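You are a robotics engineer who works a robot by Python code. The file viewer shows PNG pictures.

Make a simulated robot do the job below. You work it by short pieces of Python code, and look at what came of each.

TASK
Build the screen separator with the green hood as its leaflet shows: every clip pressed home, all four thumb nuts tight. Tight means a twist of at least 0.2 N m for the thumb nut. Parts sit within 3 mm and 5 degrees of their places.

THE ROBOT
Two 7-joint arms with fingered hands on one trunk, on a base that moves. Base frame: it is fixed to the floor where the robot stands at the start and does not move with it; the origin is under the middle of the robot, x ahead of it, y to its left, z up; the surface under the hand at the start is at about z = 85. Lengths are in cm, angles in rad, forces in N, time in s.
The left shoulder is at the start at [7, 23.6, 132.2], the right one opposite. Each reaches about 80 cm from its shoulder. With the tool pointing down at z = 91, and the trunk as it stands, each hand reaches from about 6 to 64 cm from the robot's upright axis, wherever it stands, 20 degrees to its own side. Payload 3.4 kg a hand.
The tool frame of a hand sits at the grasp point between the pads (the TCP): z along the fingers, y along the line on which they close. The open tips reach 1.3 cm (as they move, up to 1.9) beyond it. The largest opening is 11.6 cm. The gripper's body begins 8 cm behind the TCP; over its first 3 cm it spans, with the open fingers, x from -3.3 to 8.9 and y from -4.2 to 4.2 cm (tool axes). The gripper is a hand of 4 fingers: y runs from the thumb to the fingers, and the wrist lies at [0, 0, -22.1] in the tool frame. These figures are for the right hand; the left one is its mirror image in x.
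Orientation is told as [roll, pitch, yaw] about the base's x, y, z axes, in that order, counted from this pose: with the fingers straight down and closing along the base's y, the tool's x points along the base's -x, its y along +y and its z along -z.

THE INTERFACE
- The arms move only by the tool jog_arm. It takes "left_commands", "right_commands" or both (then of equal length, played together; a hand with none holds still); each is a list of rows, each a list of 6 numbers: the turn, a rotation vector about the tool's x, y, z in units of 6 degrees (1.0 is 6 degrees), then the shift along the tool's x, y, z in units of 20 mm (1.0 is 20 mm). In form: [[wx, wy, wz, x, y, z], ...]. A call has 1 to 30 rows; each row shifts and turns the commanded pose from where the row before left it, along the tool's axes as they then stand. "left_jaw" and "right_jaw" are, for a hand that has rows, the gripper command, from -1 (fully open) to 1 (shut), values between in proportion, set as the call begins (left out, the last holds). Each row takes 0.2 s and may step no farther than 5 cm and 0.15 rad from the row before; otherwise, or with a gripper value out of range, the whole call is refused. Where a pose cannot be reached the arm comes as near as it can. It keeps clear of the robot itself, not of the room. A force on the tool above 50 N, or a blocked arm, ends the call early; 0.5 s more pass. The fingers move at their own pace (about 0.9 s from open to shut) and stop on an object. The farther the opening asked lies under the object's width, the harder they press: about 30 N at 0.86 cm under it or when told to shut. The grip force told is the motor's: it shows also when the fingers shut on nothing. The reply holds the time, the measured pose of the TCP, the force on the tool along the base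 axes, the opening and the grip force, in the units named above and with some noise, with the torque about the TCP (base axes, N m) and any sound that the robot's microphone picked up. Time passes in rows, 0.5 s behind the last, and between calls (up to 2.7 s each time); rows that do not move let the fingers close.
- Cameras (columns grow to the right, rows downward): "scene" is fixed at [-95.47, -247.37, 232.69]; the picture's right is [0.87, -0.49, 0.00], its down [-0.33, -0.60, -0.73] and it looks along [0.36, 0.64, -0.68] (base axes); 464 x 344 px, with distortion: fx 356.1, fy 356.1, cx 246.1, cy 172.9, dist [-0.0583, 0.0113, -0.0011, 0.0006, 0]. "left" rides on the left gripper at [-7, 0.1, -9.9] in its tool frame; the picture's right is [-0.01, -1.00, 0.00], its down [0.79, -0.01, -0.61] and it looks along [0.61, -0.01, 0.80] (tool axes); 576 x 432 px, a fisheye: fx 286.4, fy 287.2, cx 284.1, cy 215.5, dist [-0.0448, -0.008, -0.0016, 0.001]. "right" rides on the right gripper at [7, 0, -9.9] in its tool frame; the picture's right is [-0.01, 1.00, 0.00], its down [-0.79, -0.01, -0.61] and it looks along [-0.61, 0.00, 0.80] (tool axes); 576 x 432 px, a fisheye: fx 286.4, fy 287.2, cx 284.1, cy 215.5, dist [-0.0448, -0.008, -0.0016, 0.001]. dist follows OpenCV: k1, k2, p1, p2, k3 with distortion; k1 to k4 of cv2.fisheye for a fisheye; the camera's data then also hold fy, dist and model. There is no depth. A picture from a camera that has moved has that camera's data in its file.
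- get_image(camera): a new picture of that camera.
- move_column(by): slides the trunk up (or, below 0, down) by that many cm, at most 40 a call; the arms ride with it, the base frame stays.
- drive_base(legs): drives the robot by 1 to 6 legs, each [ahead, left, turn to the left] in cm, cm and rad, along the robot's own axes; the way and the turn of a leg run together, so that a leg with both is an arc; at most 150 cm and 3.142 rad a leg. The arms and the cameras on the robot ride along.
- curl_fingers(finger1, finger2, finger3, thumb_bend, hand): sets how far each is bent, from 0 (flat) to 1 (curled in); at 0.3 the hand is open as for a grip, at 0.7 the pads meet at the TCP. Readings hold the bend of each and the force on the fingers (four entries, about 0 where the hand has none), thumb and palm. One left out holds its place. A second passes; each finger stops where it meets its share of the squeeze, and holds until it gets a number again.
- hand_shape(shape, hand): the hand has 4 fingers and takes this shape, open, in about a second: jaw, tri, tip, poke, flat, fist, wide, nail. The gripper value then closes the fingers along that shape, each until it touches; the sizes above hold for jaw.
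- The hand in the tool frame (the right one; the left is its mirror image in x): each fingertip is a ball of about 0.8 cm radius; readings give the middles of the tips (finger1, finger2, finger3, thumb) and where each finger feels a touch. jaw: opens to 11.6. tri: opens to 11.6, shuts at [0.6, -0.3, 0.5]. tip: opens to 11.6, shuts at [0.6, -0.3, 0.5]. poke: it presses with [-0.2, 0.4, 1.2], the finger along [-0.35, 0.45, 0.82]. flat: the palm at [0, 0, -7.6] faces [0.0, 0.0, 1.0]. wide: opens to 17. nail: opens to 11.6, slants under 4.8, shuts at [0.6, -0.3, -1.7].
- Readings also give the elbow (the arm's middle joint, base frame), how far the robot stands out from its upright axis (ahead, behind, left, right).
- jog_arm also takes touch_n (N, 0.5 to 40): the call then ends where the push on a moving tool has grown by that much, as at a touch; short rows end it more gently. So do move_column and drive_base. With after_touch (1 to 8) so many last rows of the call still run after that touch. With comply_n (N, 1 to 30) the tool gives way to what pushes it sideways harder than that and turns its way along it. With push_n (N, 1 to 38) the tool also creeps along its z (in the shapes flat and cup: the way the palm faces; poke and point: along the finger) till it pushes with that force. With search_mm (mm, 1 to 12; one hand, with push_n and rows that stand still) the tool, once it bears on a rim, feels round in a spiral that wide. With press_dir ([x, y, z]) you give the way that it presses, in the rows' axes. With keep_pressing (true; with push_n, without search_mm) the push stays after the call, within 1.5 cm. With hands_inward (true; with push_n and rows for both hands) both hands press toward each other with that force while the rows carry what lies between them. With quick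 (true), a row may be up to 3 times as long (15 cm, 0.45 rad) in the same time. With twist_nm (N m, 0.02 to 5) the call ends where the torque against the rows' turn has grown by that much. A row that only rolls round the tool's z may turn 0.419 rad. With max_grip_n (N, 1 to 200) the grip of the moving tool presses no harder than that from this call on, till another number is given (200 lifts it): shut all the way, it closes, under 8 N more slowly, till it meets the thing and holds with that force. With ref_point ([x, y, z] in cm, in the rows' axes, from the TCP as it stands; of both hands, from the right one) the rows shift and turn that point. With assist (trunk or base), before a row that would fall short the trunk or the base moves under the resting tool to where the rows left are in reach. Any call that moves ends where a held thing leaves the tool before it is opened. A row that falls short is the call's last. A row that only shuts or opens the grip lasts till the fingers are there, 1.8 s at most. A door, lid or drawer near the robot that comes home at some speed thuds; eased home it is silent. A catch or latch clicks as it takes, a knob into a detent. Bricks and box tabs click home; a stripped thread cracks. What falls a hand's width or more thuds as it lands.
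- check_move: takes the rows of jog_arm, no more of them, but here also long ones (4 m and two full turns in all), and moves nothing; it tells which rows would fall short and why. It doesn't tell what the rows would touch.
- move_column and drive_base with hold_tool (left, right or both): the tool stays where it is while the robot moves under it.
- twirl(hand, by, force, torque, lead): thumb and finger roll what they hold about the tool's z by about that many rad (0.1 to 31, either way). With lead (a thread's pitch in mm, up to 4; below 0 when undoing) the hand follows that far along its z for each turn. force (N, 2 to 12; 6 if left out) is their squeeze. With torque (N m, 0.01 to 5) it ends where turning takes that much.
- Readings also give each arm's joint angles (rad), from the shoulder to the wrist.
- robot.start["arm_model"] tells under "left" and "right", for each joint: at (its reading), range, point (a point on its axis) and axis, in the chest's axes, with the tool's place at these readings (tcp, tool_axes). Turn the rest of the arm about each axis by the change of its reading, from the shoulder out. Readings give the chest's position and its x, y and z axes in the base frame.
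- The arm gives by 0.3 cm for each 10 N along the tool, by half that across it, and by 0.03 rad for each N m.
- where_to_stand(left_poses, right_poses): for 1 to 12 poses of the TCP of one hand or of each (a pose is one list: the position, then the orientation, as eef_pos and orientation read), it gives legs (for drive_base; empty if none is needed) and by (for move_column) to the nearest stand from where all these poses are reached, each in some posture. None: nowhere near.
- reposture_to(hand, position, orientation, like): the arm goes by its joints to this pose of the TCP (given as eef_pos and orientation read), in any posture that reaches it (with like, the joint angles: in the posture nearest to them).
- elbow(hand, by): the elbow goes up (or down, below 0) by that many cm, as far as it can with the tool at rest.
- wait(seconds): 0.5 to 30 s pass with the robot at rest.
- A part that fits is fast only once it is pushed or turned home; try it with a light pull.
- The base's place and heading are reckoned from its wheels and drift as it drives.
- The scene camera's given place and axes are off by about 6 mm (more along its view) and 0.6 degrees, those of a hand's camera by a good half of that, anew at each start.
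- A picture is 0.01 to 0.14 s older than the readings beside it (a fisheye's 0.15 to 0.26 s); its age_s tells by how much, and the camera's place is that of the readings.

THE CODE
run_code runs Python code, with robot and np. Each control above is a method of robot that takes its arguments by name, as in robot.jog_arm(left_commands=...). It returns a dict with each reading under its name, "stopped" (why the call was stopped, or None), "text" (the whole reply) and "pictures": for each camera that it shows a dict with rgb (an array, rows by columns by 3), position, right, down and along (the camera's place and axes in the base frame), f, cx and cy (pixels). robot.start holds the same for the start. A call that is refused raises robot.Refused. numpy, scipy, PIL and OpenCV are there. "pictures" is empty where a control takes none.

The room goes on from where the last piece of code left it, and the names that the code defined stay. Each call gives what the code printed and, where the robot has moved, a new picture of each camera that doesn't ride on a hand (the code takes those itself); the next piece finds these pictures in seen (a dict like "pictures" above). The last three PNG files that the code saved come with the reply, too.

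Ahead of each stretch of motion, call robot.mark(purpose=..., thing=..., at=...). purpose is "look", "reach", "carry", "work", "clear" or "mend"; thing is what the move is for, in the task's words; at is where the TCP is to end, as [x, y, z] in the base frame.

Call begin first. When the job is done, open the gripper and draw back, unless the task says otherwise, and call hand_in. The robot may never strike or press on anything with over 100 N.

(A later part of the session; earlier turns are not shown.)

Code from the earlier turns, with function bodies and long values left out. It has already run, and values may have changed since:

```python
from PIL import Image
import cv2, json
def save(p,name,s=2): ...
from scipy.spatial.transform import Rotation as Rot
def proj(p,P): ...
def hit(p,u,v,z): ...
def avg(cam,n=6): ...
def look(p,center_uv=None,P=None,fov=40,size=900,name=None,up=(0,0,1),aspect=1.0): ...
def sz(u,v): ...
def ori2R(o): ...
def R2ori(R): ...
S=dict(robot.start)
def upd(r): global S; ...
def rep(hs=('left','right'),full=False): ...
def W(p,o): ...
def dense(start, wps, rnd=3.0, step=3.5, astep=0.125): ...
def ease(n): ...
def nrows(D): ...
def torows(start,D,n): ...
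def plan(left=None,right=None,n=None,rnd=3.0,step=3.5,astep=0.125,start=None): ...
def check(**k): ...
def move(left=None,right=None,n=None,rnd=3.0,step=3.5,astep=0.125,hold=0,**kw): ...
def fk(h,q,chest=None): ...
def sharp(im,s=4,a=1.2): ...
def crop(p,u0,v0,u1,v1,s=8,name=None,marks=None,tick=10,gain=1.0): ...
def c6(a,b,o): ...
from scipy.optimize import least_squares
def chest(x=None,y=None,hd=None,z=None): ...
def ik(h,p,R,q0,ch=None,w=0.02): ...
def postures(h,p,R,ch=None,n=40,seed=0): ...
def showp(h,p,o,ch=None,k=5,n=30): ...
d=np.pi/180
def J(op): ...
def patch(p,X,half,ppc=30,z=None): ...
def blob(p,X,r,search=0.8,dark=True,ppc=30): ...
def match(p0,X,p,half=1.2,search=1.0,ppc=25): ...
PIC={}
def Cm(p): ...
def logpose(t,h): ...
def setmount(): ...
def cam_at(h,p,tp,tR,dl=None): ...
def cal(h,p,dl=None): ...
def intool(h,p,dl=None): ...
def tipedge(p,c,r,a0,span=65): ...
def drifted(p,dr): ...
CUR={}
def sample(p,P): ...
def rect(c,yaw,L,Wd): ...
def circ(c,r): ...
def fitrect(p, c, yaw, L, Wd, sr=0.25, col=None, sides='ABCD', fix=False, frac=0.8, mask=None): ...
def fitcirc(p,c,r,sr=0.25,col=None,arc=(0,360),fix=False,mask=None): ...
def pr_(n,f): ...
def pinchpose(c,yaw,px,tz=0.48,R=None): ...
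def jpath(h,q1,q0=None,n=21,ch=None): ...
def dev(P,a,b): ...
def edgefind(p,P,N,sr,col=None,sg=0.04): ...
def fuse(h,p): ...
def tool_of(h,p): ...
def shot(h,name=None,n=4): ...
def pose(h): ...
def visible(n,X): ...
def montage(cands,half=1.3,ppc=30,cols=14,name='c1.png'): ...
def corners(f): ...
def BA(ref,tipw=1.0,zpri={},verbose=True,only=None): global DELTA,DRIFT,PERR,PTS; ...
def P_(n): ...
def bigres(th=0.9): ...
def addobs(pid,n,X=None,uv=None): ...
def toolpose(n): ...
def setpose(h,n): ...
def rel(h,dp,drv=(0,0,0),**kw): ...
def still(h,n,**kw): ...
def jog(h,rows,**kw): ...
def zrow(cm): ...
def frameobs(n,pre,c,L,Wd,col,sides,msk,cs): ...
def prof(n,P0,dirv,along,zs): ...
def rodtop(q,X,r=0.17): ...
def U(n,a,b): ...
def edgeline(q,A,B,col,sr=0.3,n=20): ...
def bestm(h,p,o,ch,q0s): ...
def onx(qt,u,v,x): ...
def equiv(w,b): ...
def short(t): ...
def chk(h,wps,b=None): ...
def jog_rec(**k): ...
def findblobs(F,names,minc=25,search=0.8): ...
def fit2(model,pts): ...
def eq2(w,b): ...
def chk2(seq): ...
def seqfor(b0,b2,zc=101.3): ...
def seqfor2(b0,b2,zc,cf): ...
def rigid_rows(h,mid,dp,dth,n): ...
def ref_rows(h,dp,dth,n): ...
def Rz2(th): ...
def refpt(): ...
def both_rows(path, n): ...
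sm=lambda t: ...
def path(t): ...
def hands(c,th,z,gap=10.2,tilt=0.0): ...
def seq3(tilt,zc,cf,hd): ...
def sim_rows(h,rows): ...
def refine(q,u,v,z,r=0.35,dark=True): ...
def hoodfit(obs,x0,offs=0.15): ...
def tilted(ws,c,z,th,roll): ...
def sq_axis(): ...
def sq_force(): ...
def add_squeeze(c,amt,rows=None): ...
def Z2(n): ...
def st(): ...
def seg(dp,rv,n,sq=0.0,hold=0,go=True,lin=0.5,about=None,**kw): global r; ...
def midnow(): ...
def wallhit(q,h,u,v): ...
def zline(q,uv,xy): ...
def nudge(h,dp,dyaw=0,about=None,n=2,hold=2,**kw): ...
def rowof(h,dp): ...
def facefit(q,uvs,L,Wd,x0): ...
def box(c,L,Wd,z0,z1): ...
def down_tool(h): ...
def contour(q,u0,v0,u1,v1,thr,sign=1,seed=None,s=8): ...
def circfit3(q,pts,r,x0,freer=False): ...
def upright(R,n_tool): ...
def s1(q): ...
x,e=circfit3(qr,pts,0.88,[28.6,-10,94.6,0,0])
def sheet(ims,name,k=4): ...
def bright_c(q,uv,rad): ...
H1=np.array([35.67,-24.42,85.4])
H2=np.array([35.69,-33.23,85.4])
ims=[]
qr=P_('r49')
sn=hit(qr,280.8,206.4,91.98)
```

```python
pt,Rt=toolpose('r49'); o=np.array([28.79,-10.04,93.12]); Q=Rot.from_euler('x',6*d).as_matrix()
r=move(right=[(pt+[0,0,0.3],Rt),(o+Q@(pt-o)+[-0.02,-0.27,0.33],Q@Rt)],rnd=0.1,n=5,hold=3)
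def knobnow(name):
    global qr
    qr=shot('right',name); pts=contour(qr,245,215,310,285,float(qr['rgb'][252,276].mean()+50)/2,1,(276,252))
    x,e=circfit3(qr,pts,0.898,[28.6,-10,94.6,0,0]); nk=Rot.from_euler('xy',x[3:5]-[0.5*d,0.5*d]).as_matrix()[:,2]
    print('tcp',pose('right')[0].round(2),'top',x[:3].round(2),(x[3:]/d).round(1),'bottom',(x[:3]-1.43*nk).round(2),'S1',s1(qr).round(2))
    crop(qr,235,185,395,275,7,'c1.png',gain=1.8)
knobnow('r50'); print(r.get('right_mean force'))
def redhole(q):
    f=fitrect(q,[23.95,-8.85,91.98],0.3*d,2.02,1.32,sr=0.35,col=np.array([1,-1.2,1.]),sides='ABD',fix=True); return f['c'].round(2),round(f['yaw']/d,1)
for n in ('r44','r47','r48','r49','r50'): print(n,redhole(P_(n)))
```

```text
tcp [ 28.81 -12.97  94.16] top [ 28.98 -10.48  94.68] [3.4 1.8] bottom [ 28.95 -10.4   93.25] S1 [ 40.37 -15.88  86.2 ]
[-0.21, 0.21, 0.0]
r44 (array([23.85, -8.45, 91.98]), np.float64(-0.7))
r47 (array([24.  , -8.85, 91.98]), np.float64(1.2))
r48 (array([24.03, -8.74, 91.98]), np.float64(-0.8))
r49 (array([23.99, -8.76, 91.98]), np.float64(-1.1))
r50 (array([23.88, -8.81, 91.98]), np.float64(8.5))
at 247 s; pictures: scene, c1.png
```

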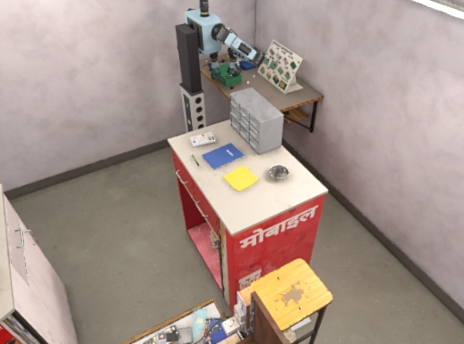

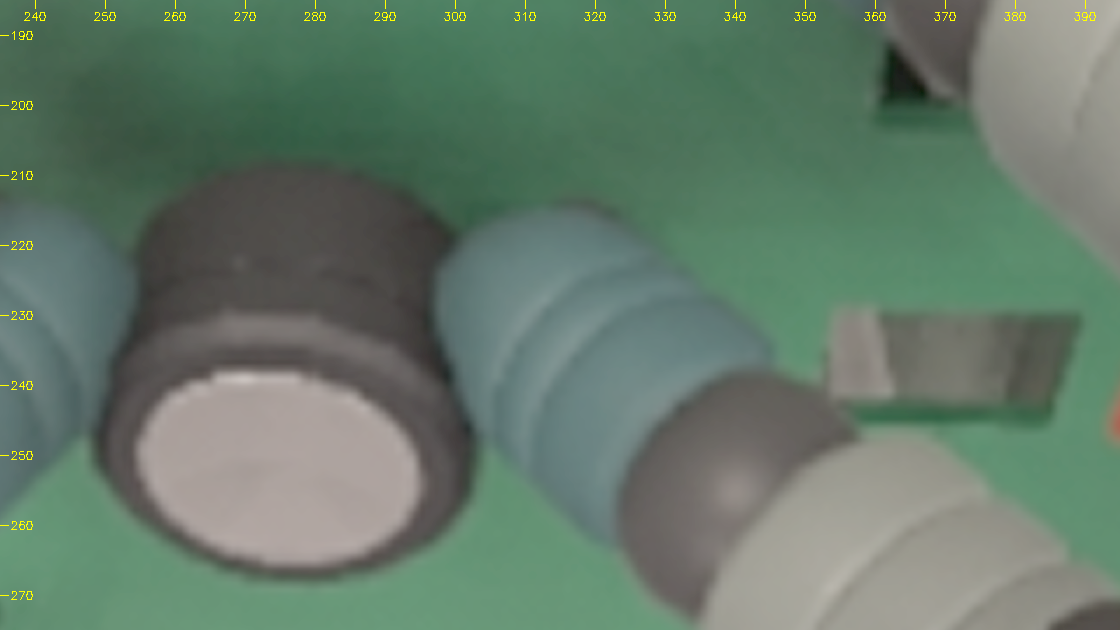

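```python
r=jog('right',[rowof('right',[-0.15,0.03,0])]+[[0]*6]*2+[rowof('right',[0,0,-0.12])]*2+[rowof('right',[0,0,-0.18])]*3,touch_n=4); rep(['right']); print(r.get('heard'))
knobnow('r51')
```

```text
t 249.5 stopped: None base [4.13, -7.31, 0.06] chest z 135.78 out [30.8, 26.3, 37.1, 45.5]
right [28.44, -12.87, 93.32] [-0.075, -0.102, 1.572] F [1.1, -0.4, 0.4] M [-0.01, -0.02, -0.04] open 4.22 grip 7.6 
   q [0.843, 0.696, -1.756, 2.283, -2.515, 1.395, 1.756] elb [30.06, -44.78, 120.42] ff [0.1, 8.4, 7.8, 0.0, 0.1, 0.0]
  > left_touch: [-, [1.89, 0.78, 0.37], [1.92, -0.8, 0.4], -]
  > right_touch: [-, [-1.98, 0.99, 0.33], [-2.08, -1.34, 0.38], -]
  > right joints allow a turn about the tool's z of: [1.745, -5.585]
  > stops so far: 3, the hardest at 53 N
None
tcp [ 28.43 -12.85  93.41] top [ 27.55 -19.46 102.22] [13.2  1.8] bottom [ 27.52 -19.15 100.82] S1 [ 40.29 -15.85  86.2 ]
at 250 s; pictures: scene, c1.png
```

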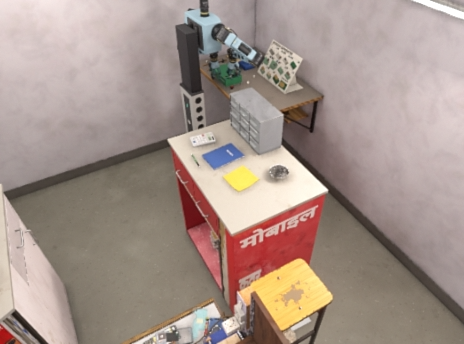

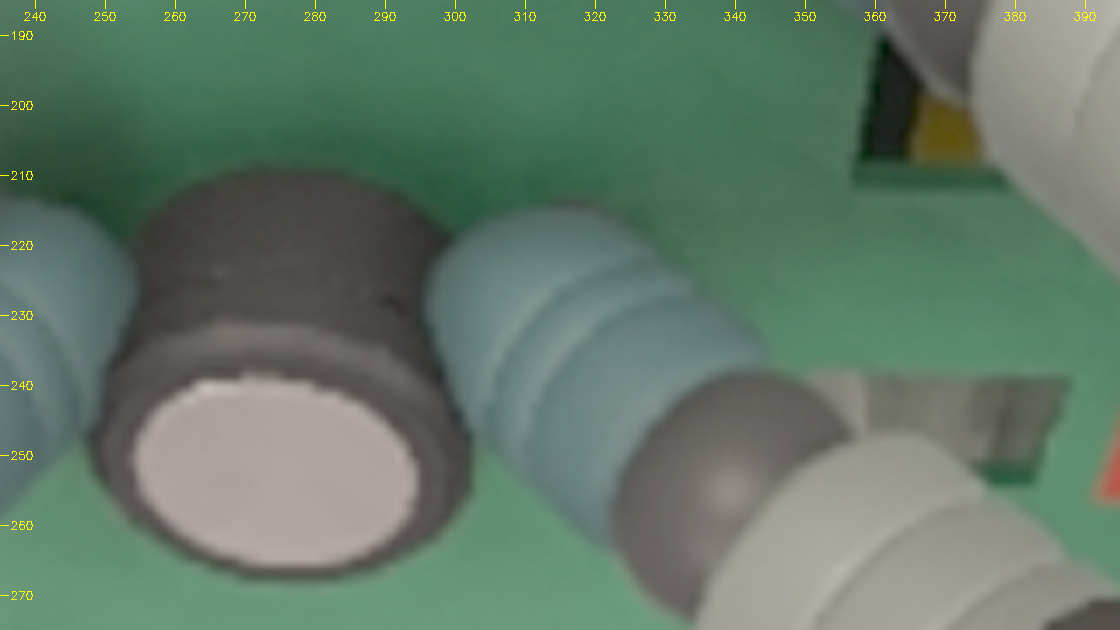

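```python
pt,Rt=pose('right')
tg=pinchpose([28.72,-10.3,94.85],90*d,-1.9,0.45)
c=plan(right=[(pt+[0,0,1.0],Rt),tg],rnd=0.5,n=4); rows=[[0.]*6]+c['right_commands']
r=jog('right',rows,right_jaw=1-3.1/8.5); rep(['right'])
qr=shot('right','r52'); crop(qr,225,175,335,275,8,'c1.png',gain=1.8)
pts=contour(qr,245,200,310,265,float(qr['rgb'][228,278].mean()+50)/2,1,(278,228))
x,e=circfit3(qr,pts,0.898,[28.6,-10,93.6,0,0]); print(pose('right')[0],x[:3].round(2),(x[3:]/d).round(1),round(e,3))
```

```text
t 251.1 stopped: None base [4.13, -7.31, 0.06] chest z 135.78 out [32.7, 26.3, 37.2, 42.7]
right [28.79, -12.23, 95.26] [-0.003, 0.0, 1.571] F [-0.3, -0.2, 0.6] M [0.01, 0.0, 0.01] open 3.21 grip 0.1 
   q [0.89, 0.593, -1.689, 2.232, -2.327, 1.545, 1.745] elb [31.68, -42.27, 120.47] ff [0.0, 0.0, 0.0, 0.0, 0.0, 0.0]
  > left_touch: [-, [1.92, 0.84, 0.42], [1.91, -0.81, 0.38], -]
  > right joints allow a turn about the tool's z of: [1.745, -5.411]
  > stops so far: 3, the hardest at 53 N
[ 28.76521317 -12.25479086  95.21174764] [ 28.68 -10.38  93.77] [0.4 0.7] 0.007
at 251 s; pictures: scene, c1.png
```

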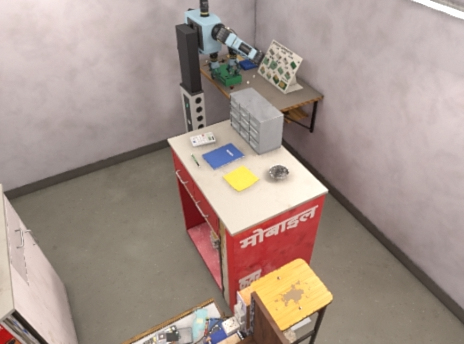

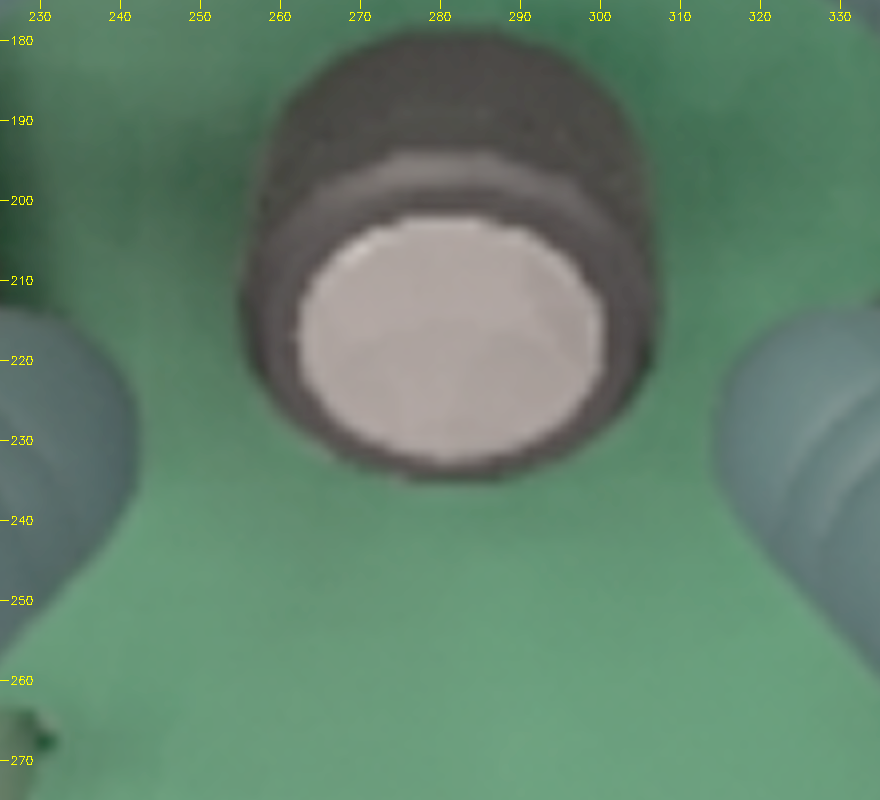

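```python
r=jog('right',[[0]*6]*12,right_jaw=1.0,push_n=22); rep(['right']); print(r.get('right_mean force'),r.get('heard'),S['right_fingertips'])
qr=shot('right','r53'); print(pose('right')[0]); save(qr,'r.png',2)
```

```text
t 254.6 stopped: None base [4.13, -7.31, 0.06] chest z 135.82 out [32.4, 26.3, 37.1, 42.9]
right [28.86, -12.06, 94.93] [-0.009, -0.013, 1.569] F [2.5, -2.6, 22.8] M [0.33, -0.12, -0.02] open 0.0 grip 30.1 
   q [0.881, 0.599, -1.693, 2.225, -2.346, 1.524, 1.74] elb [31.81, -42.47, 120.06] ff [0.0, 0.0, 0.0, 0.0, 0.0, 0.0]
  > left_touch: [-, [1.9, 0.84, 0.39], [1.93, -0.8, 0.38], -]
  > right joints allow a turn about the tool's z of: [1.745, -5.411]
  > heard: snap
  > stops so far: 3, the hardest at 53 N
[1.79, -1.89, 18.16] snap [[1.87, 0.49, 0.48], [-1.86, 0.27, 0.32], [-1.89, -0.7, 0.33], [1.82, -0.38, 0.22]]
[ 28.84233466 -12.11580892  94.89480803]
at 255 s; pictures: scene, r.png
```

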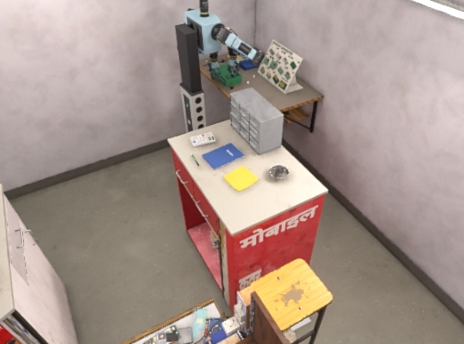

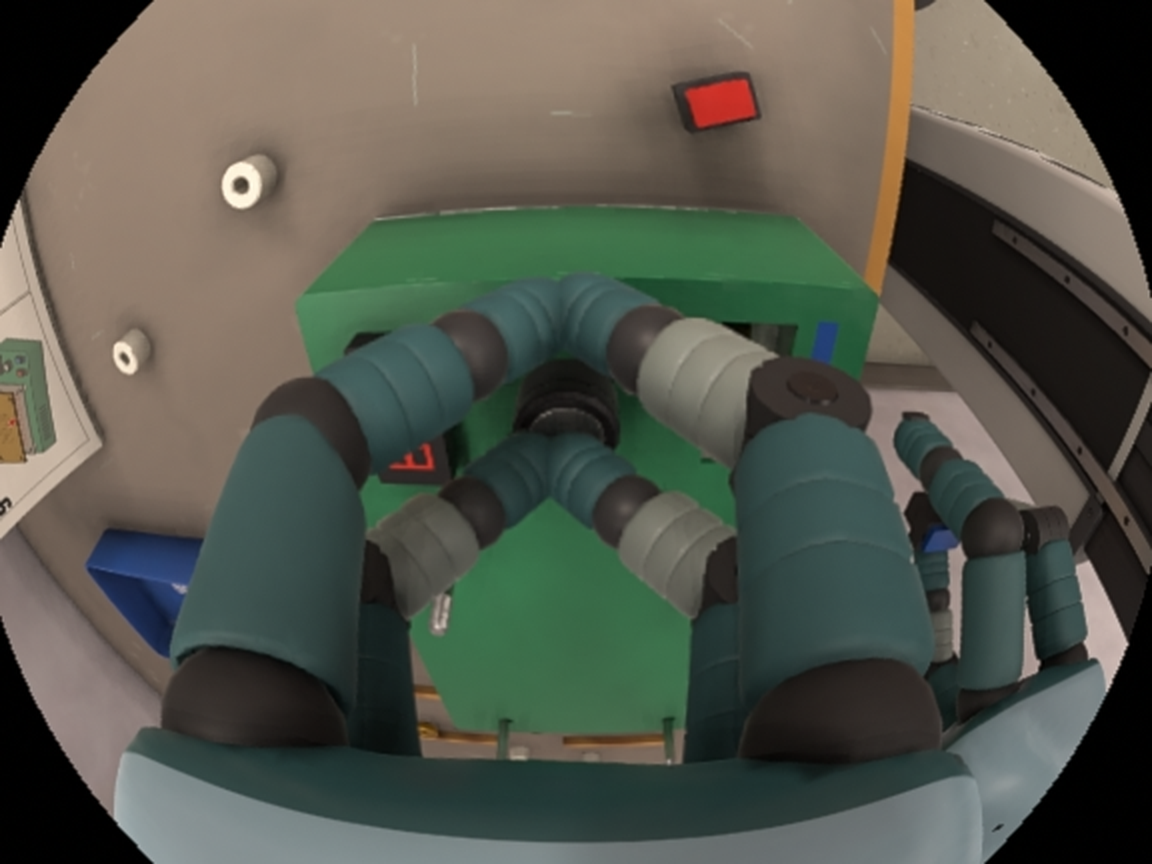

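```python
red=np.array([1,-.5,-.5])
for n in ('r44','r49','r52','r53'):
    q=P_(n); f=fitrect(q,[23.6,-17.4,86.9],15*d,1.9,1.25,sr=0.4,col=red); pr_(n,f); print('   S1',s1(q).round(2))
rs=np.array([23.62,-17.4]); ryaw=105*d
pt,Rt=pose('right')
wr=[(pt+[0,-0.2,1.3],ori2R([0,0,90*d])),W([26,-19,96.2],[0,0,98*d]),pinchpose([rs[0],rs[1]-0.3,92.5],ryaw,-1.9,0.45),pinchpose([*rs,89.0],ryaw,-1.9,0.45),pinchpose([*rs,86.4],ryaw,-1.9,0.45)]
print(chk('right',wr))
tb=pinchpose([23.95,-12.0,94.9],-180*d,1.78,0.45); print(tb[0])
wl=[W([15.8,-6,95.5],[0,0,-30*d]),W([16,-10,96],[0,0,-110*d]),W([18,-12,96],[0,0,-175*d]),tb,pinchpose([23.95,-12.0,92.9],-180*d,1.78,0.45)]
print(chk('left',wl))
```

```text
r44 {'c': [23.942, -17.244, 86.9], 'yaw': 18.24, 'L': 1.948, 'W': 1.252, 'err': 0.002}
   S1 [ 40.16 -15.54  86.2 ]
r49 {'c': [24.098, -17.553, 86.9], 'yaw': 17.92, 'L': 1.954, 'W': 1.259, 'err': 0.002}
   S1 [ 40.33 -15.85  86.2 ]
r52 {'c': [24.0, -17.657, 86.9], 'yaw': 17.92, 'L': 1.966, 'W': 1.266, 'err': 0.001}
   S1 [ 40.28 -15.99  86.2 ]
r53 {'c': [24.08, -17.55, 86.9], 'yaw': 18.1, 'L': 1.957, 'W': 1.263, 'err': 0.001}
   S1 [ 40.33 -15.84  86.2 ]
OK
[ 22.17 -12.    95.35]
 row 4, 5, 6, 7, 8, 9, 10, 11, 12, 13, 14, 15, 16 (row 4: the arm would meet the robot's body; short by 0.8 cm and 0.122 rad; the last pose is in reac
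at 255 s; pictures: scene
```

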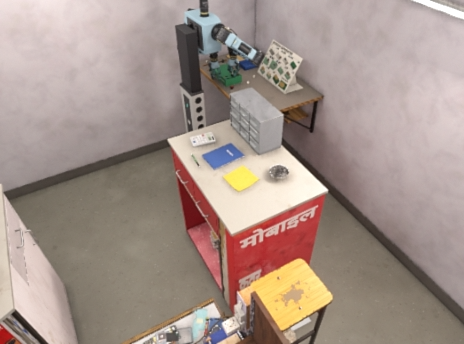

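```python
rs=np.array([24.03,-17.52]); ryaw=108*d
pt,Rt=pose('right'); CUR['right']=(pt+np.array([-0.08,0.0,-0.65]),ori2R([0,0,1.571]),S['time'])
robot.mark(purpose='clear',thing='knob',at=[28.8,-12.3,95.8])
r=move(right=[W(pt+[0,-0.1,0.9],[0,0,90*d])],n=1)
robot.mark(purpose='reach',thing='red switch',at=[24.6,-19.3,86.85])
wr=[W([26,-19.3,96.2],[0,0,100*d]),pinchpose([rs[0],rs[1]-0.3,92.0],ryaw,-1.9,0.45),pinchpose([*rs,88.3],ryaw,-1.9,0.45)]
r=move(right=wr,rnd=2.5,step=2.5,hold=3,right_jaw=1-3.8/8.5); rep(['right'])
qr=shot('right','r54'); save(qr,'r.png',2); f=fitrect(qr,[*rs,86.9],18*d,1.95,1.26,sr=0.4,col=red); pr_('red',f); print(pose('right')[0])
crop(qr,240,170,320,240,12,'c1.png',gain=1.8);
```

```text
t 257.6 stopped: None base [4.13, -7.31, 0.06] chest z 135.78 out [28.0, 26.3, 37.1, 48.8]
right [24.53, -19.54, 88.79] [0.004, 0.002, 1.888] F [-0.1, 0.4, -0.1] M [0.0, 0.0, 0.03] open 3.63 grip 0.0 
   q [0.813, 0.827, -1.909, 2.262, -2.574, 1.316, 1.417] elb [27.53, -47.75, 121.1] ff [0.1, 0.0, 0.0, 0.1, 0.0, 0.1]
  > left_touch: [-, [1.91, 0.8, 0.42], [1.87, -0.83, 0.39], -]
  > right joints allow a turn about the tool's z of: [2.094, -4.887]
  > stops so far: 3, the hardest at 53 N
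red {'c': [24.092, -17.586, 86.9], 'yaw': 18.04, 'L': 1.958, 'W': 1.445, 'err': 0.002}
[ 24.50556116 -19.62358874  88.73927421]
at 258 s; pictures: scene, r.png, c1.png
```

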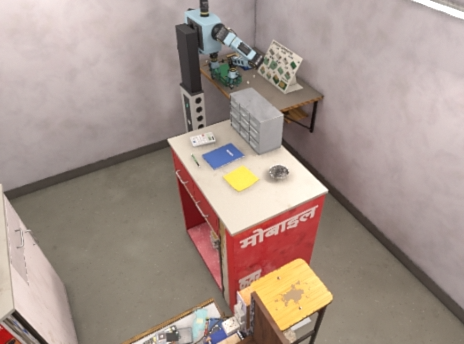

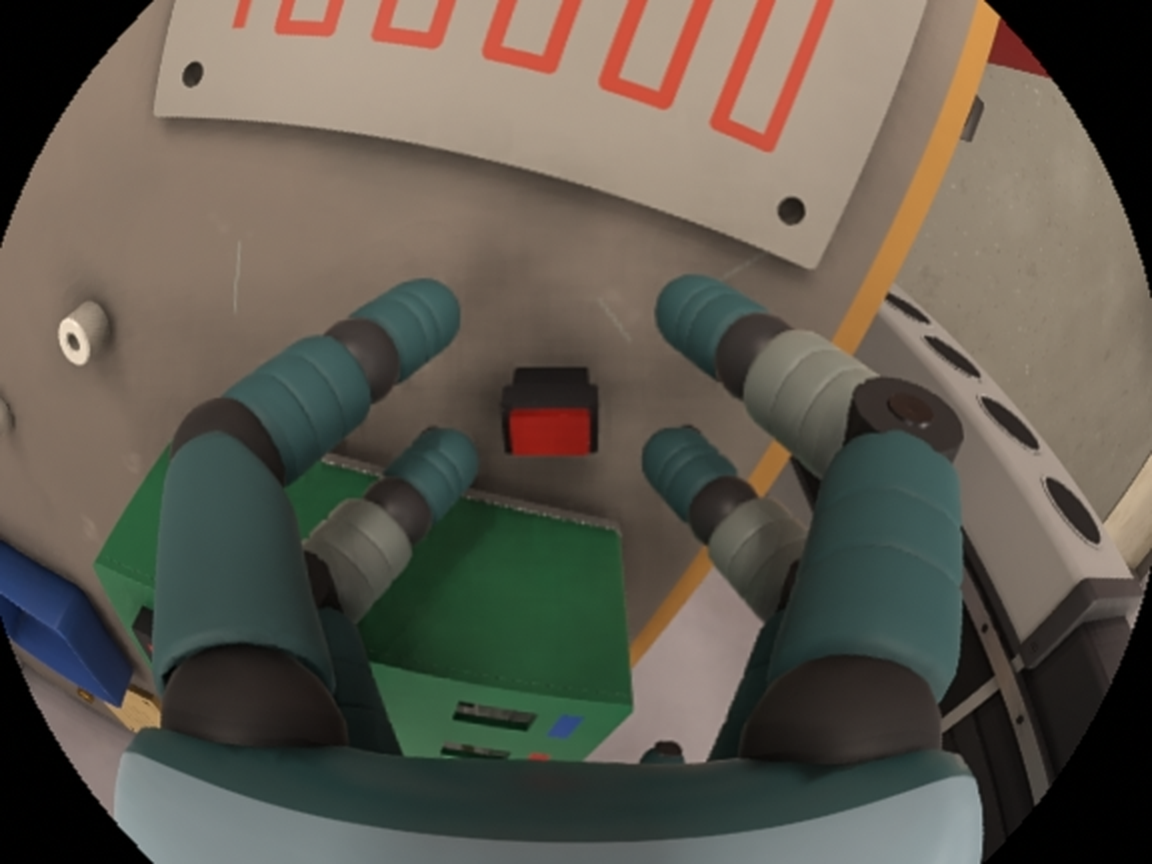

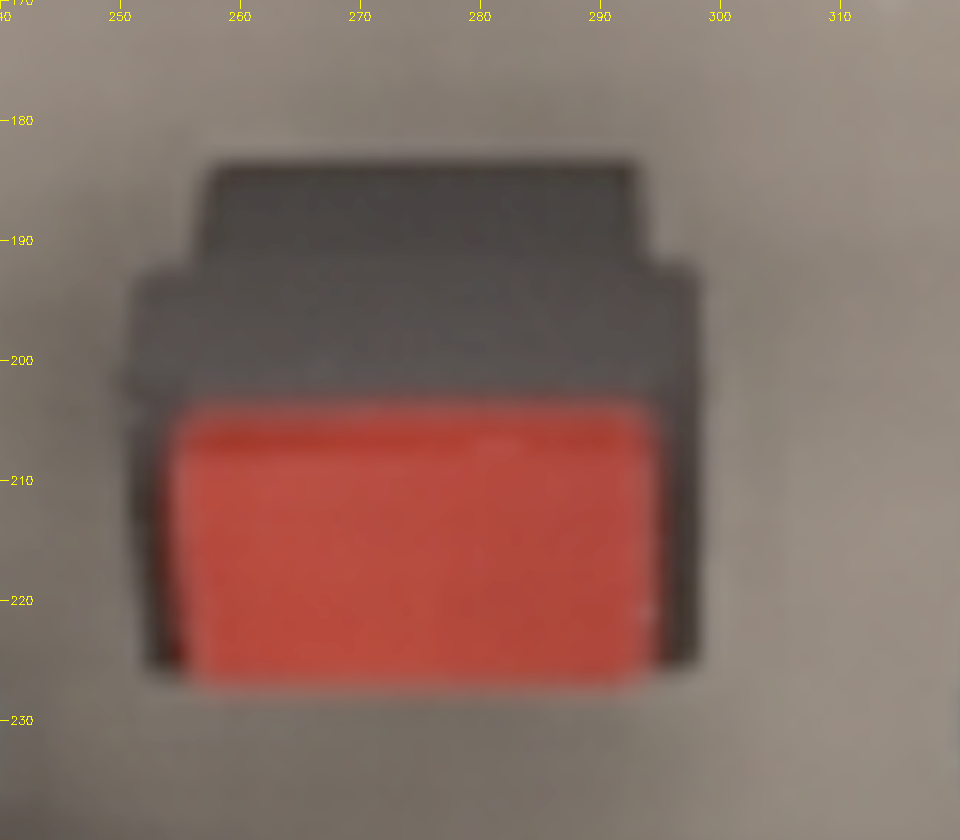

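```python
a=hit(qr,257.3,183.3,85.05); b=hit(qr,293.2,183.2,85.05); print(a.round(2),b.round(2),np.linalg.norm(a-b).round(3), ((a+b)/2+0.61*np.array([-np.sin(18*d),np.cos(18*d),0])).round(2))
tg=pinchpose([24.07,-17.52,86.37],108*d,-1.9,0.45); pt,Rt=pose('right')
r=move(right=[(tg[0]+[0,0,1.0],tg[1]),tg],rnd=0.4,n=3,hold=2); qr=shot('right','r55'); pt,Rt=pose('right')
a=hit(qr,0,0,85.05)
f=fitrect(qr,[24.06,-17.5,86.9],18*d,1.95,1.4,sr=0.3,col=red,sides='ABC',fix=True); kin=Rt.T@(f['c']+0.07*np.array([-np.sin(18*d),np.cos(18*d),0])-pt); print(pt,kin.round(2))
if abs(kin[0]+1.9)<0.25 and abs(kin[1])<0.3 and -0.35<kin[2]<0.15:
    r=upd(robot.curl_fingers(hand='right',finger2=0.75,finger3=0.75)); rep(['right'])
qr=shot('right','r56'); crop(P_('r55'),235,190,325,275,10,'c1.png',gain=1.8); crop(qr,235,190,325,275,10,'c2.png',gain=1.8);
```

```text
[ 25.23 -18.04  85.05] [ 23.41 -18.61  85.05] 1.914 [ 24.13 -17.74  85.05]
[ 24.76542432 -19.20705026  86.83417782] [-1.85  0.09 -0.07]
t 259.7 stopped: None base [4.13, -7.31, 0.06] chest z 135.78 out [27.9, 26.3, 37.1, 48.2]
right [24.82, -19.26, 86.82] [0.004, 0.001, 1.888] F [-0.1, 0.1, 0.1] M [-0.02, 0.02, -0.01] open 3.86 grip 9.0 
   q [0.787, 0.794, -1.911, 2.19, -2.59, 1.278, 1.41] elb [27.47, -47.12, 120.37] ff [0.0, 9.2, 9.3, 0.0, 0.0, 0.0]
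  > left_touch: [-, [1.88, 0.84, 0.38], [1.93, -0.86, 0.38], -]
  > right_touch: [-, [-1.94, 1.27, 0.38], [-1.85, -1.18, 0.43], -]
  > stops so far: 3, the hardest at 53 N
at 260 s; pictures: scene, c1.png, c2.png
```

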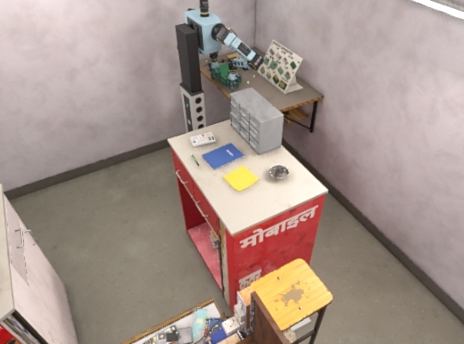

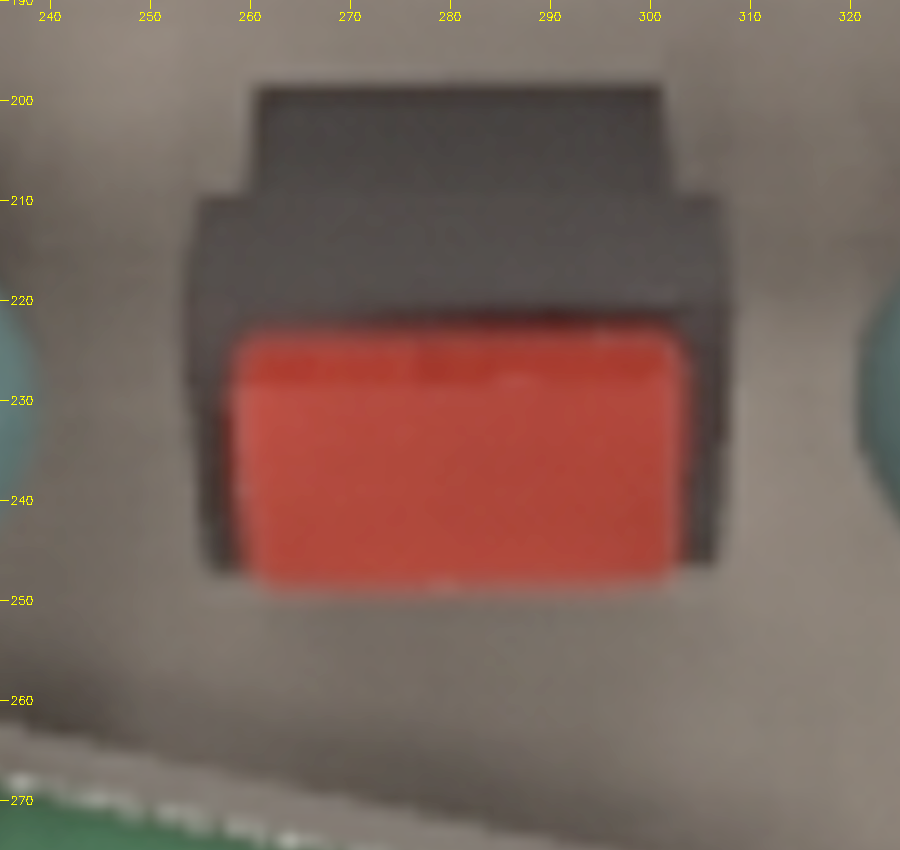

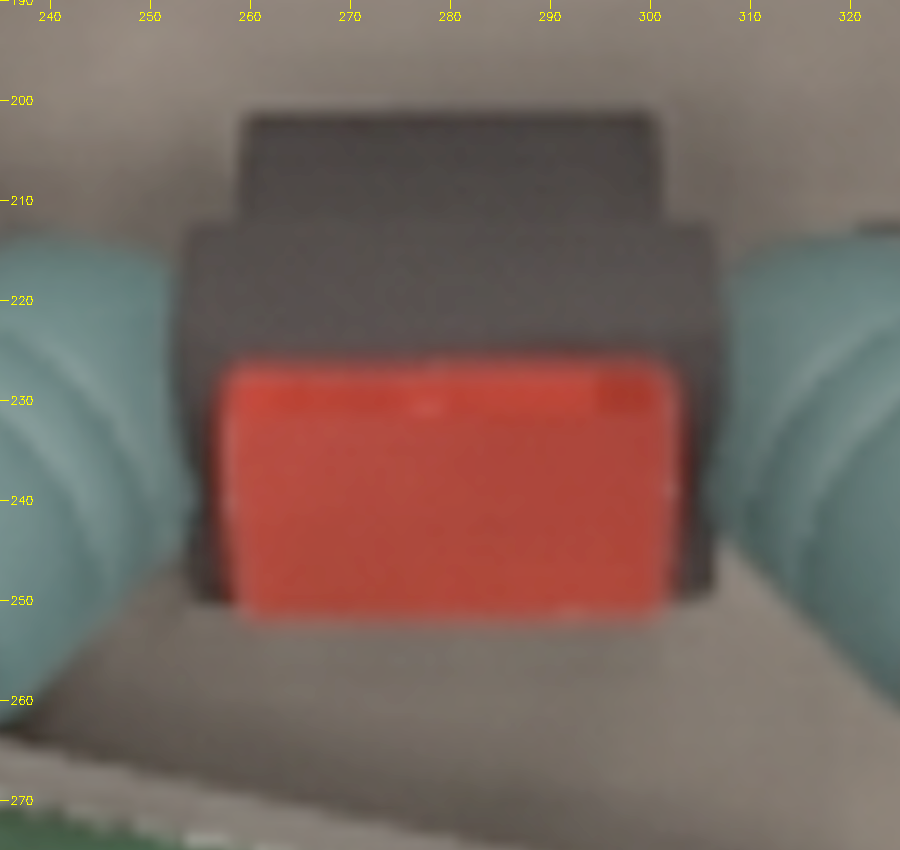

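```python
wr=[W([25,-20.5,90],[0,0,105*d]),W([29,-30,95],[0,0,90*d])]
def chkb(wl,wr,**k):
    c=plan(left=wl,right=wr,**k); N=len(c['left_commands'])
    if N>30: c=plan(left=wl,right=wr,step=3.5*N/27,astep=.125*N/27)
    return N,robot.check_move(**c)['text'].split('\nleft fing')[0][:420]
for yaw,via in ((-180,[W([16,-6,95.5],[0,0,-10*d]),W([20,-9,97.5],[0,0,-60*d]),W([22,-11,97],[0,0,-150*d])]),(-180,[W([16,-6,95.5],[0,0,-5*d]),W([24,-9,98],[0,0,-40*d]),W([24,-11,98],[0,0,-150*d])]),(0,[W([16,-8,95.5],[0,0,0]),W([18,-12,96.5],[0,0,0])])):
    wl=via+[pinchpose([23.95,-12.0,z],yaw*d,1.78,0.45) for z in (95.5,92.9)]
    print(yaw,chkb(wl,wr))
print(S['left_joint angles'])
```

```text
-180 (28, "left hand would fall short: row 2, 3, 4, 5, 6, 7, 8, 9, 10 (row 2: the arm would meet the robot's body; short by 1.3 cm and 0.07 rad; another posture of the arm reaches the last pose; with assist the robot looks for a place from which the rows are in reach)")
-180 (28, "left hand would fall short: row 2, 3, 4, 5, 6, 7, 8, 12, 13, 14, 16 (row 2: the arm would meet the robot's body; short by 1.9 cm and 0.087 rad; another posture of the arm reaches the last pose; with assist the robot looks for a place from which the rows are in reach)")
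0 (7, "left hand would fall short: row 2, 3, 4 (row 2: the arm would meet the robot's body; short by 2.2 cm and 0.0 rad; the last pose is in reach with the trunk moved by -20.0 cm; with assist the robot looks for a place from which the rows are in reach)")
[-0.323, 0.339, -1.161, 2.246, -0.175, -1.812, 2.648]
at 260 s; pictures: scene
```

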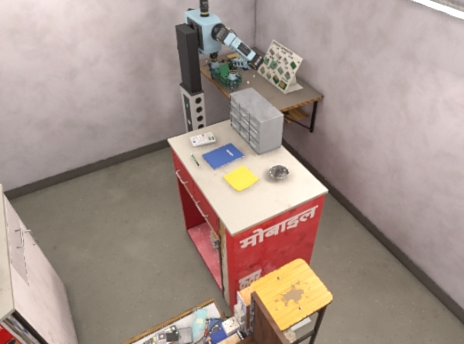

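```python
def sh_(ws,dz): return [(p-[0,0,dz],R) for p,R in ws]
dz=7.2
wr=[W([27,-25,94.5],[0,0,100*d]),W([30,-31,95],[0,0,90*d])]
for via in ([W([20,-8,99],[0,0,-15*d]),W([22.5,-11,98],[0,0,-100*d])],[W([22,-9,98.5],[0,0,-10*d]),W([23,-11.5,97],[0,0,-100*d])]):
    wl=via+[pinchpose([23.95,-12.0,z],-180*d,1.78,0.45) for z in (96.2,92.9)]
    print(chkb(sh_(wl,dz),sh_(wr,dz)))
```

```text
(28, 'every row is in reach')
(29, 'every row is in reach')
at 260 s; pictures: scene
```

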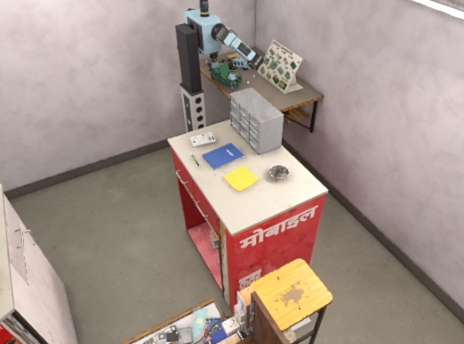

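```python
robot.mark(purpose='carry',thing='blue switch',at=[22.2,-12.0,93.5])
r=upd(robot.move_column(by=7.2)); rep()
wl=[W([20,-8,99],[0,0,-15*d]),W([22.5,-11,98],[0,0,-100*d])]+[pinchpose([23.95,-12.0,z],-179.7*d,1.78,0.45) for z in (96.2,94.3)]
r=move(left=wl,right=wr,rnd=1.5,astep=0.14,hold=3); rep()
ql=shot('left','l66'); save(ql,'l.png',2); crop(ql,240,150,320,255,9,'c1.png',gain=1.8); print(pose('left'))
```

```text
t 261.1 stopped: None base [4.13, -7.31, 0.06] chest z 142.88 out [28.0, 26.3, 37.1, 48.1]
left [15.8, -3.96, 99.61] [0.007, -0.002, -0.001] F [0.4, 0.4, 0.2] M [0.0, 0.01, 0.01] open 7.86 grip 7.9 
   q [-0.325, 0.339, -1.161, 2.248, -0.176, -1.813, 2.648] elb [1.99, 22.82, 117.22] ff [0.1, 7.6, 7.7, 0.1, 0.0, 0.0]
right [24.76, -19.14, 94.0] [0.004, 0.001, 1.888] F [-0.8, -1.3, 0.2] M [-0.04, -0.01, -0.02] open 3.86 grip 9.0 
   q [0.796, 0.791, -1.92, 2.19, -2.588, 1.276, 1.415] elb [27.86, -47.19, 127.24] ff [0.1, 9.3, 9.3, 0.0, 0.0, 0.0]
  > left_touch: [-, [1.86, 0.83, 0.36], [1.98, -0.87, 0.39], -]
  > right_touch: [-, [-1.9, 1.37, 0.41], [-1.91, -1.12, 0.48], -]
  > stops so far: 3, the hardest at 53 N
t 267.4 stopped: None base [4.13, -7.31, 0.06] chest z 143.06 out [30.6, 26.3, 30.2, 55.3]
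left [22.22, -11.92, 95.07] [-0.001, 0.001, -3.137] F [-0.5, 0.3, 0.3] M [0.0, 0.02, 0.0] open 7.86 grip 7.4 
   q [0.613, 0.138, -1.756, 1.806, 0.572, -1.548, 0.152] elb [24.81, 18.67, 120.32] ff [0.1, 7.7, 7.7, 0.0, 0.1, 0.0]
right [29.88, -31.09, 95.09] [0.006, 0.001, 1.573] F [0.2, -0.5, 0.4] M [-0.01, -0.01, -0.02] open 3.86 grip 9.3 
   q [0.845, 1.222, -1.838, 2.208, -2.435, 1.042, 1.33] elb [22.29, -54.96, 134.38] ff [0.0, 9.2, 9.2, 0.0, 0.0, 0.0]
  > left_touch: [-, [1.94, 0.89, 0.42], [1.91, -0.76, 0.36], -]
  > right_touch: [-, [-1.89, 1.33, 0.48], [-1.88, -1.16, 0.4], -]
  > left joints allow a turn about the tool's z of: [3.665, -3.665]
  > right joints allow a turn about the tool's z of: [1.745, -4.538]
  > stops so far: 3, the hardest at 53 N
(array([ 22.21900712, -11.90346124,  94.99170945]), array([[ 0.99998322,  0.00561036,  0.00144282],
       [ 0.0056084 , -0.99998335,  0.00135611],
       [ 0.00145041, -0.001348  , -0.99999804]]))
at 267 s; pictures: scene, l.png, c1.png
```

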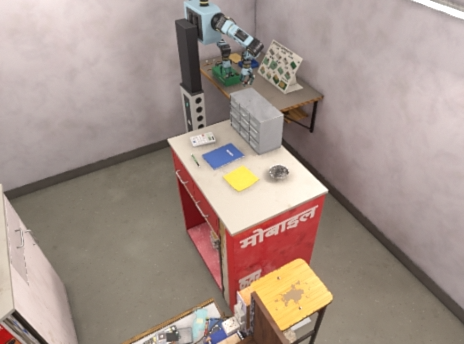

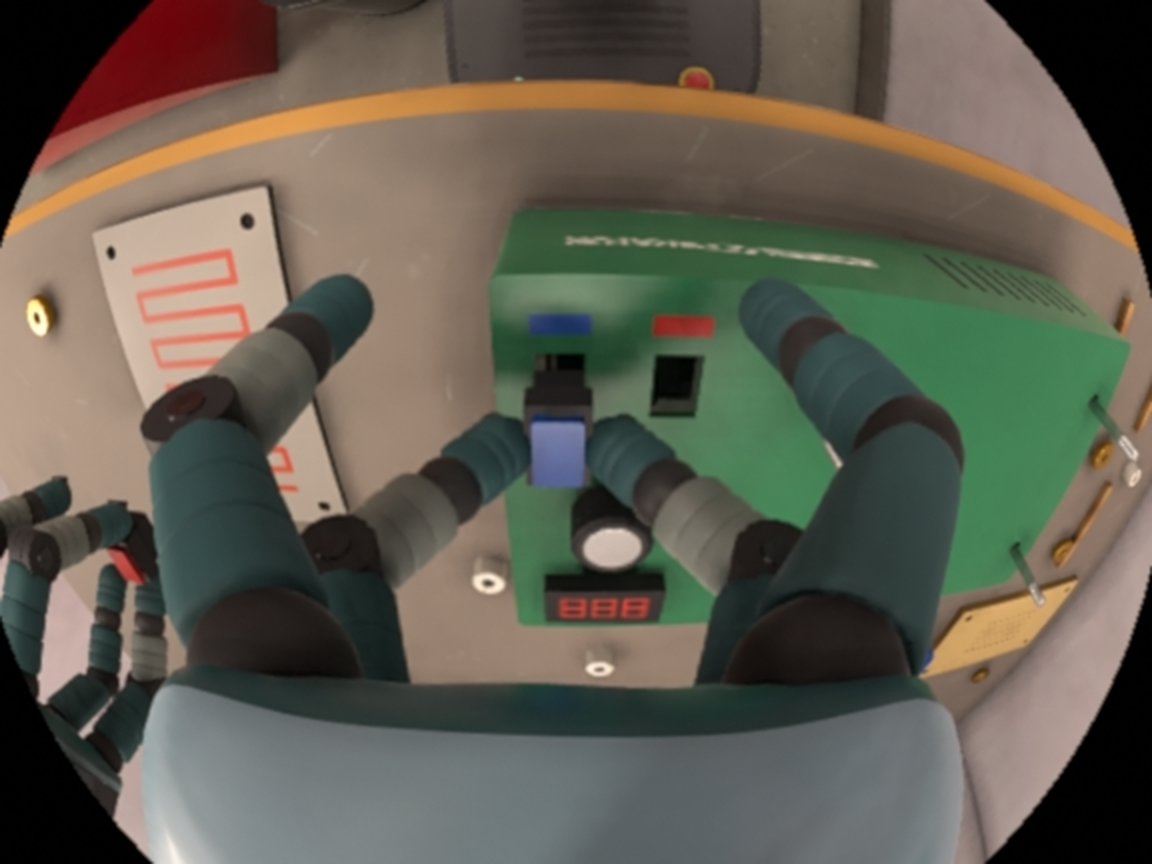

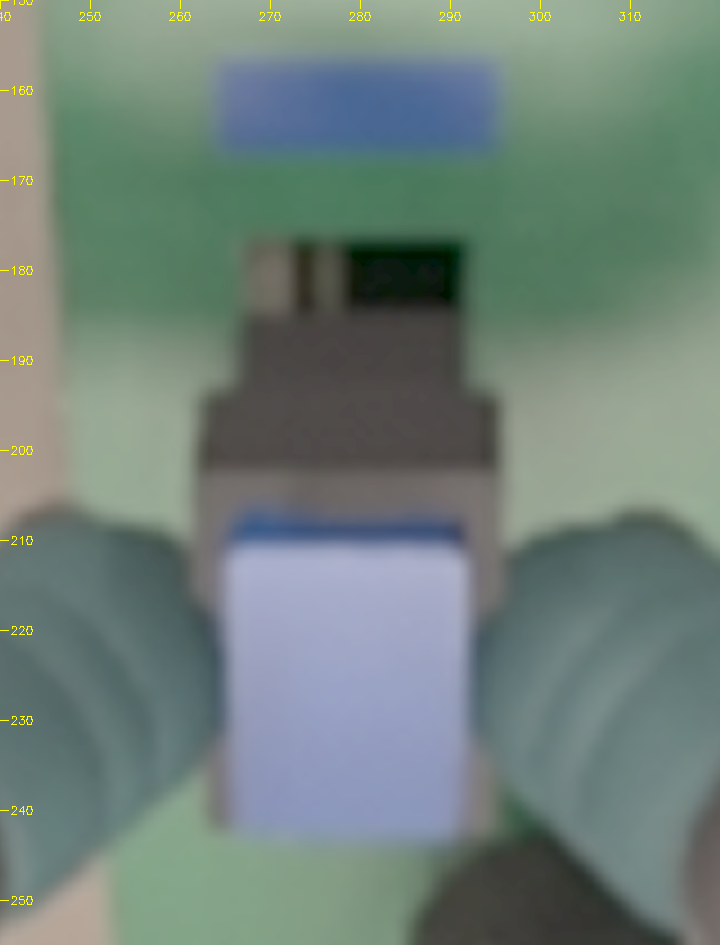

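```python
# switch model: x long, y short, z up from the bottom; dims D=[bl,bw,h1,zl,zw,h2,cl,cw,h3]
def swpts(D,spec):
    bl,bw,h1,zl,zw,h2,cl,cw,h3=D; T={'b0':(bl,bw,0),'z1':(zl,zw,h1),'z2':(zl,zw,h2),'c2':(cl,cw,h2),'c3':(cl,cw,h3)}
    return np.array([[sx*T[k][0]/2,sy*T[k][1]/2,T[k][2]] for k,sx,sy in spec])
specR=[('b0',1,-1),('b0',-1,-1),('z1',1,-1),('z1',-1,-1),('z2',1,1),('z2',-1,1),('c3',1,-1),('c3',-1,-1),('c3',1,1),('c3',-1,1)]
uv54=[(257.3,183.3),(293.2,183.2),(251.3,192.3),(298.3,192.0),(252.2,226.3),(298.2,225.8),(254.3,207.7),(295,207.7),(255.3,227.5),(294.3,227.3)]
uv55=[(260.5,198.7),(301,198.5),(254.6,209.5),(307,209.3),(255.3,247.5),(306.8,246.8),(258,228.3),(303.8,228),(259.5,249.2),(303,248.8)]
specB=[('b0',-1,-1),('b0',-1,1),('z1',-1,-1),('z1',-1,1),('z2',-1,-1),('z2',-1,1),('z2',1,-1),('z2',1,1),('c3',-1,-1),('c3',-1,1),('c3',1,-1),('c3',1,1)]
uvB=[(267.3,184.8),(291.5,184.8),(262.2,194),(295.5,194),(261.4,202),(295.8,202),(263.2,242.2),(295,242.2),(265,210.5),(292.3,210.5),(266,243),(291.3,243)]
D0=np.array([1.92,1.22,0.9,2.4,1.64,1.65,1.95,1.26,1.88])
q54,q55=P_('r54'),P_('r55')
def f(x):
    D=x[:9]; e=[]
    for q,spec,uv,c,rpy in ((q54,specR,uv54,np.r_[x[9:11],85.05+x[11]],[0,0,x[12]]),(q55,specR,uv55,np.r_[x[13:15],85.05+x[15]],[0,0,x[16]]),(ql,specB,uvB,x[17:20],x[20:23])):
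        e+=list(((proj(q,c+swpts(D,spec)@Rot.from_euler('xyz',rpy).as_matrix().T)-uv)/0.3).ravel())
    return np.r_[e,(D-D0)/0.1,x[11]/0.07,x[15]/0.07]
s=least_squares(f,np.r_[D0,24.1,-17.6,0,18*d,24.1,-17.6,0,18*d,24,-12,93,0,0,0]); DS=s.x[:9]
print(DS.round(2),s.x[9:17].round(2)); print('blue bottom',s.x[17:20].round(2),(s.x[20:23]/d).round(1),np.abs(s.fun).mean().round(2))
for z in (91.9,91.98,92.1):
    print(z,'blue near',[hit(ql,*uv,z)[:2].round(2).tolist() for uv in ((266.8,176.7),(291.8,176.8))],'end',hit(ql,246,170,z)[1].round(2),'+y end',hit(ql,1128/2,345/2,z)[1].round(2),'-x',hit(ql,300,137,z)[0].round(2),'+x',hit(ql,290,312.5,z)[0].round(2))
crop(ql,315,165,360,215,18,'c1.png',gain=1.8);
```

```text
[1.92 1.21 1.12 2.32 1.55 1.86 1.9  1.2  2.18] [ 24.14 -17.78   0.07   0.31  24.17 -17.69  -0.05   0.32]
blue bottom [ 23.91 -11.86  92.91] [-0.  -1.3  0.6] 0.65
91.9 blue near [[23.04, -12.55], [23.03, -11.22]] end -13.64 +y end 12.21 -x 20.74 +x 35.77
91.98 blue near [[22.99, -12.54], [22.98, -11.22]] end -13.63 +y end 12.07 -x 20.71 +x 35.65
92.1 blue near [[22.93, -12.53], [22.91, -11.23]] end -13.61 +y end 11.85 -x 20.66 +x 35.47
at 267 s; pictures: c1.png
```

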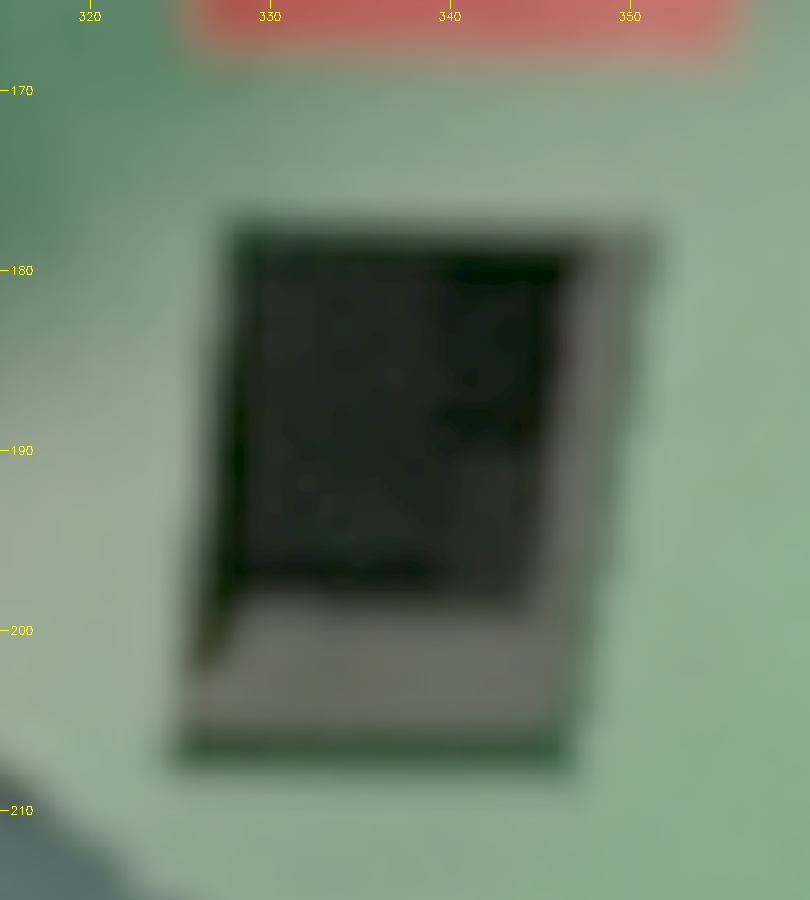

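```python
r=jog('left',[rowof('left',[0.06,-0.02,-0.45]),rowof('left',[0,0,-0.3])]+[[0]*6]*3)
ql=shot('left','l67'); crop(ql,255,168,305,208,20,'c1.png',gain=1.8); print(pose('left')[0],r.get('left_mean force'))
p66,R66=toolpose('l66'); bin_=R66.T@(s.x[17:20]-p66); print(bin_.round(2))
```

```text
[ 22.18702374 -11.9312168   94.30014007] [0.0, -0.15, -0.17]
[ 1.69 -0.03  2.08]
at 268 s; pictures: scene, c1.png
```

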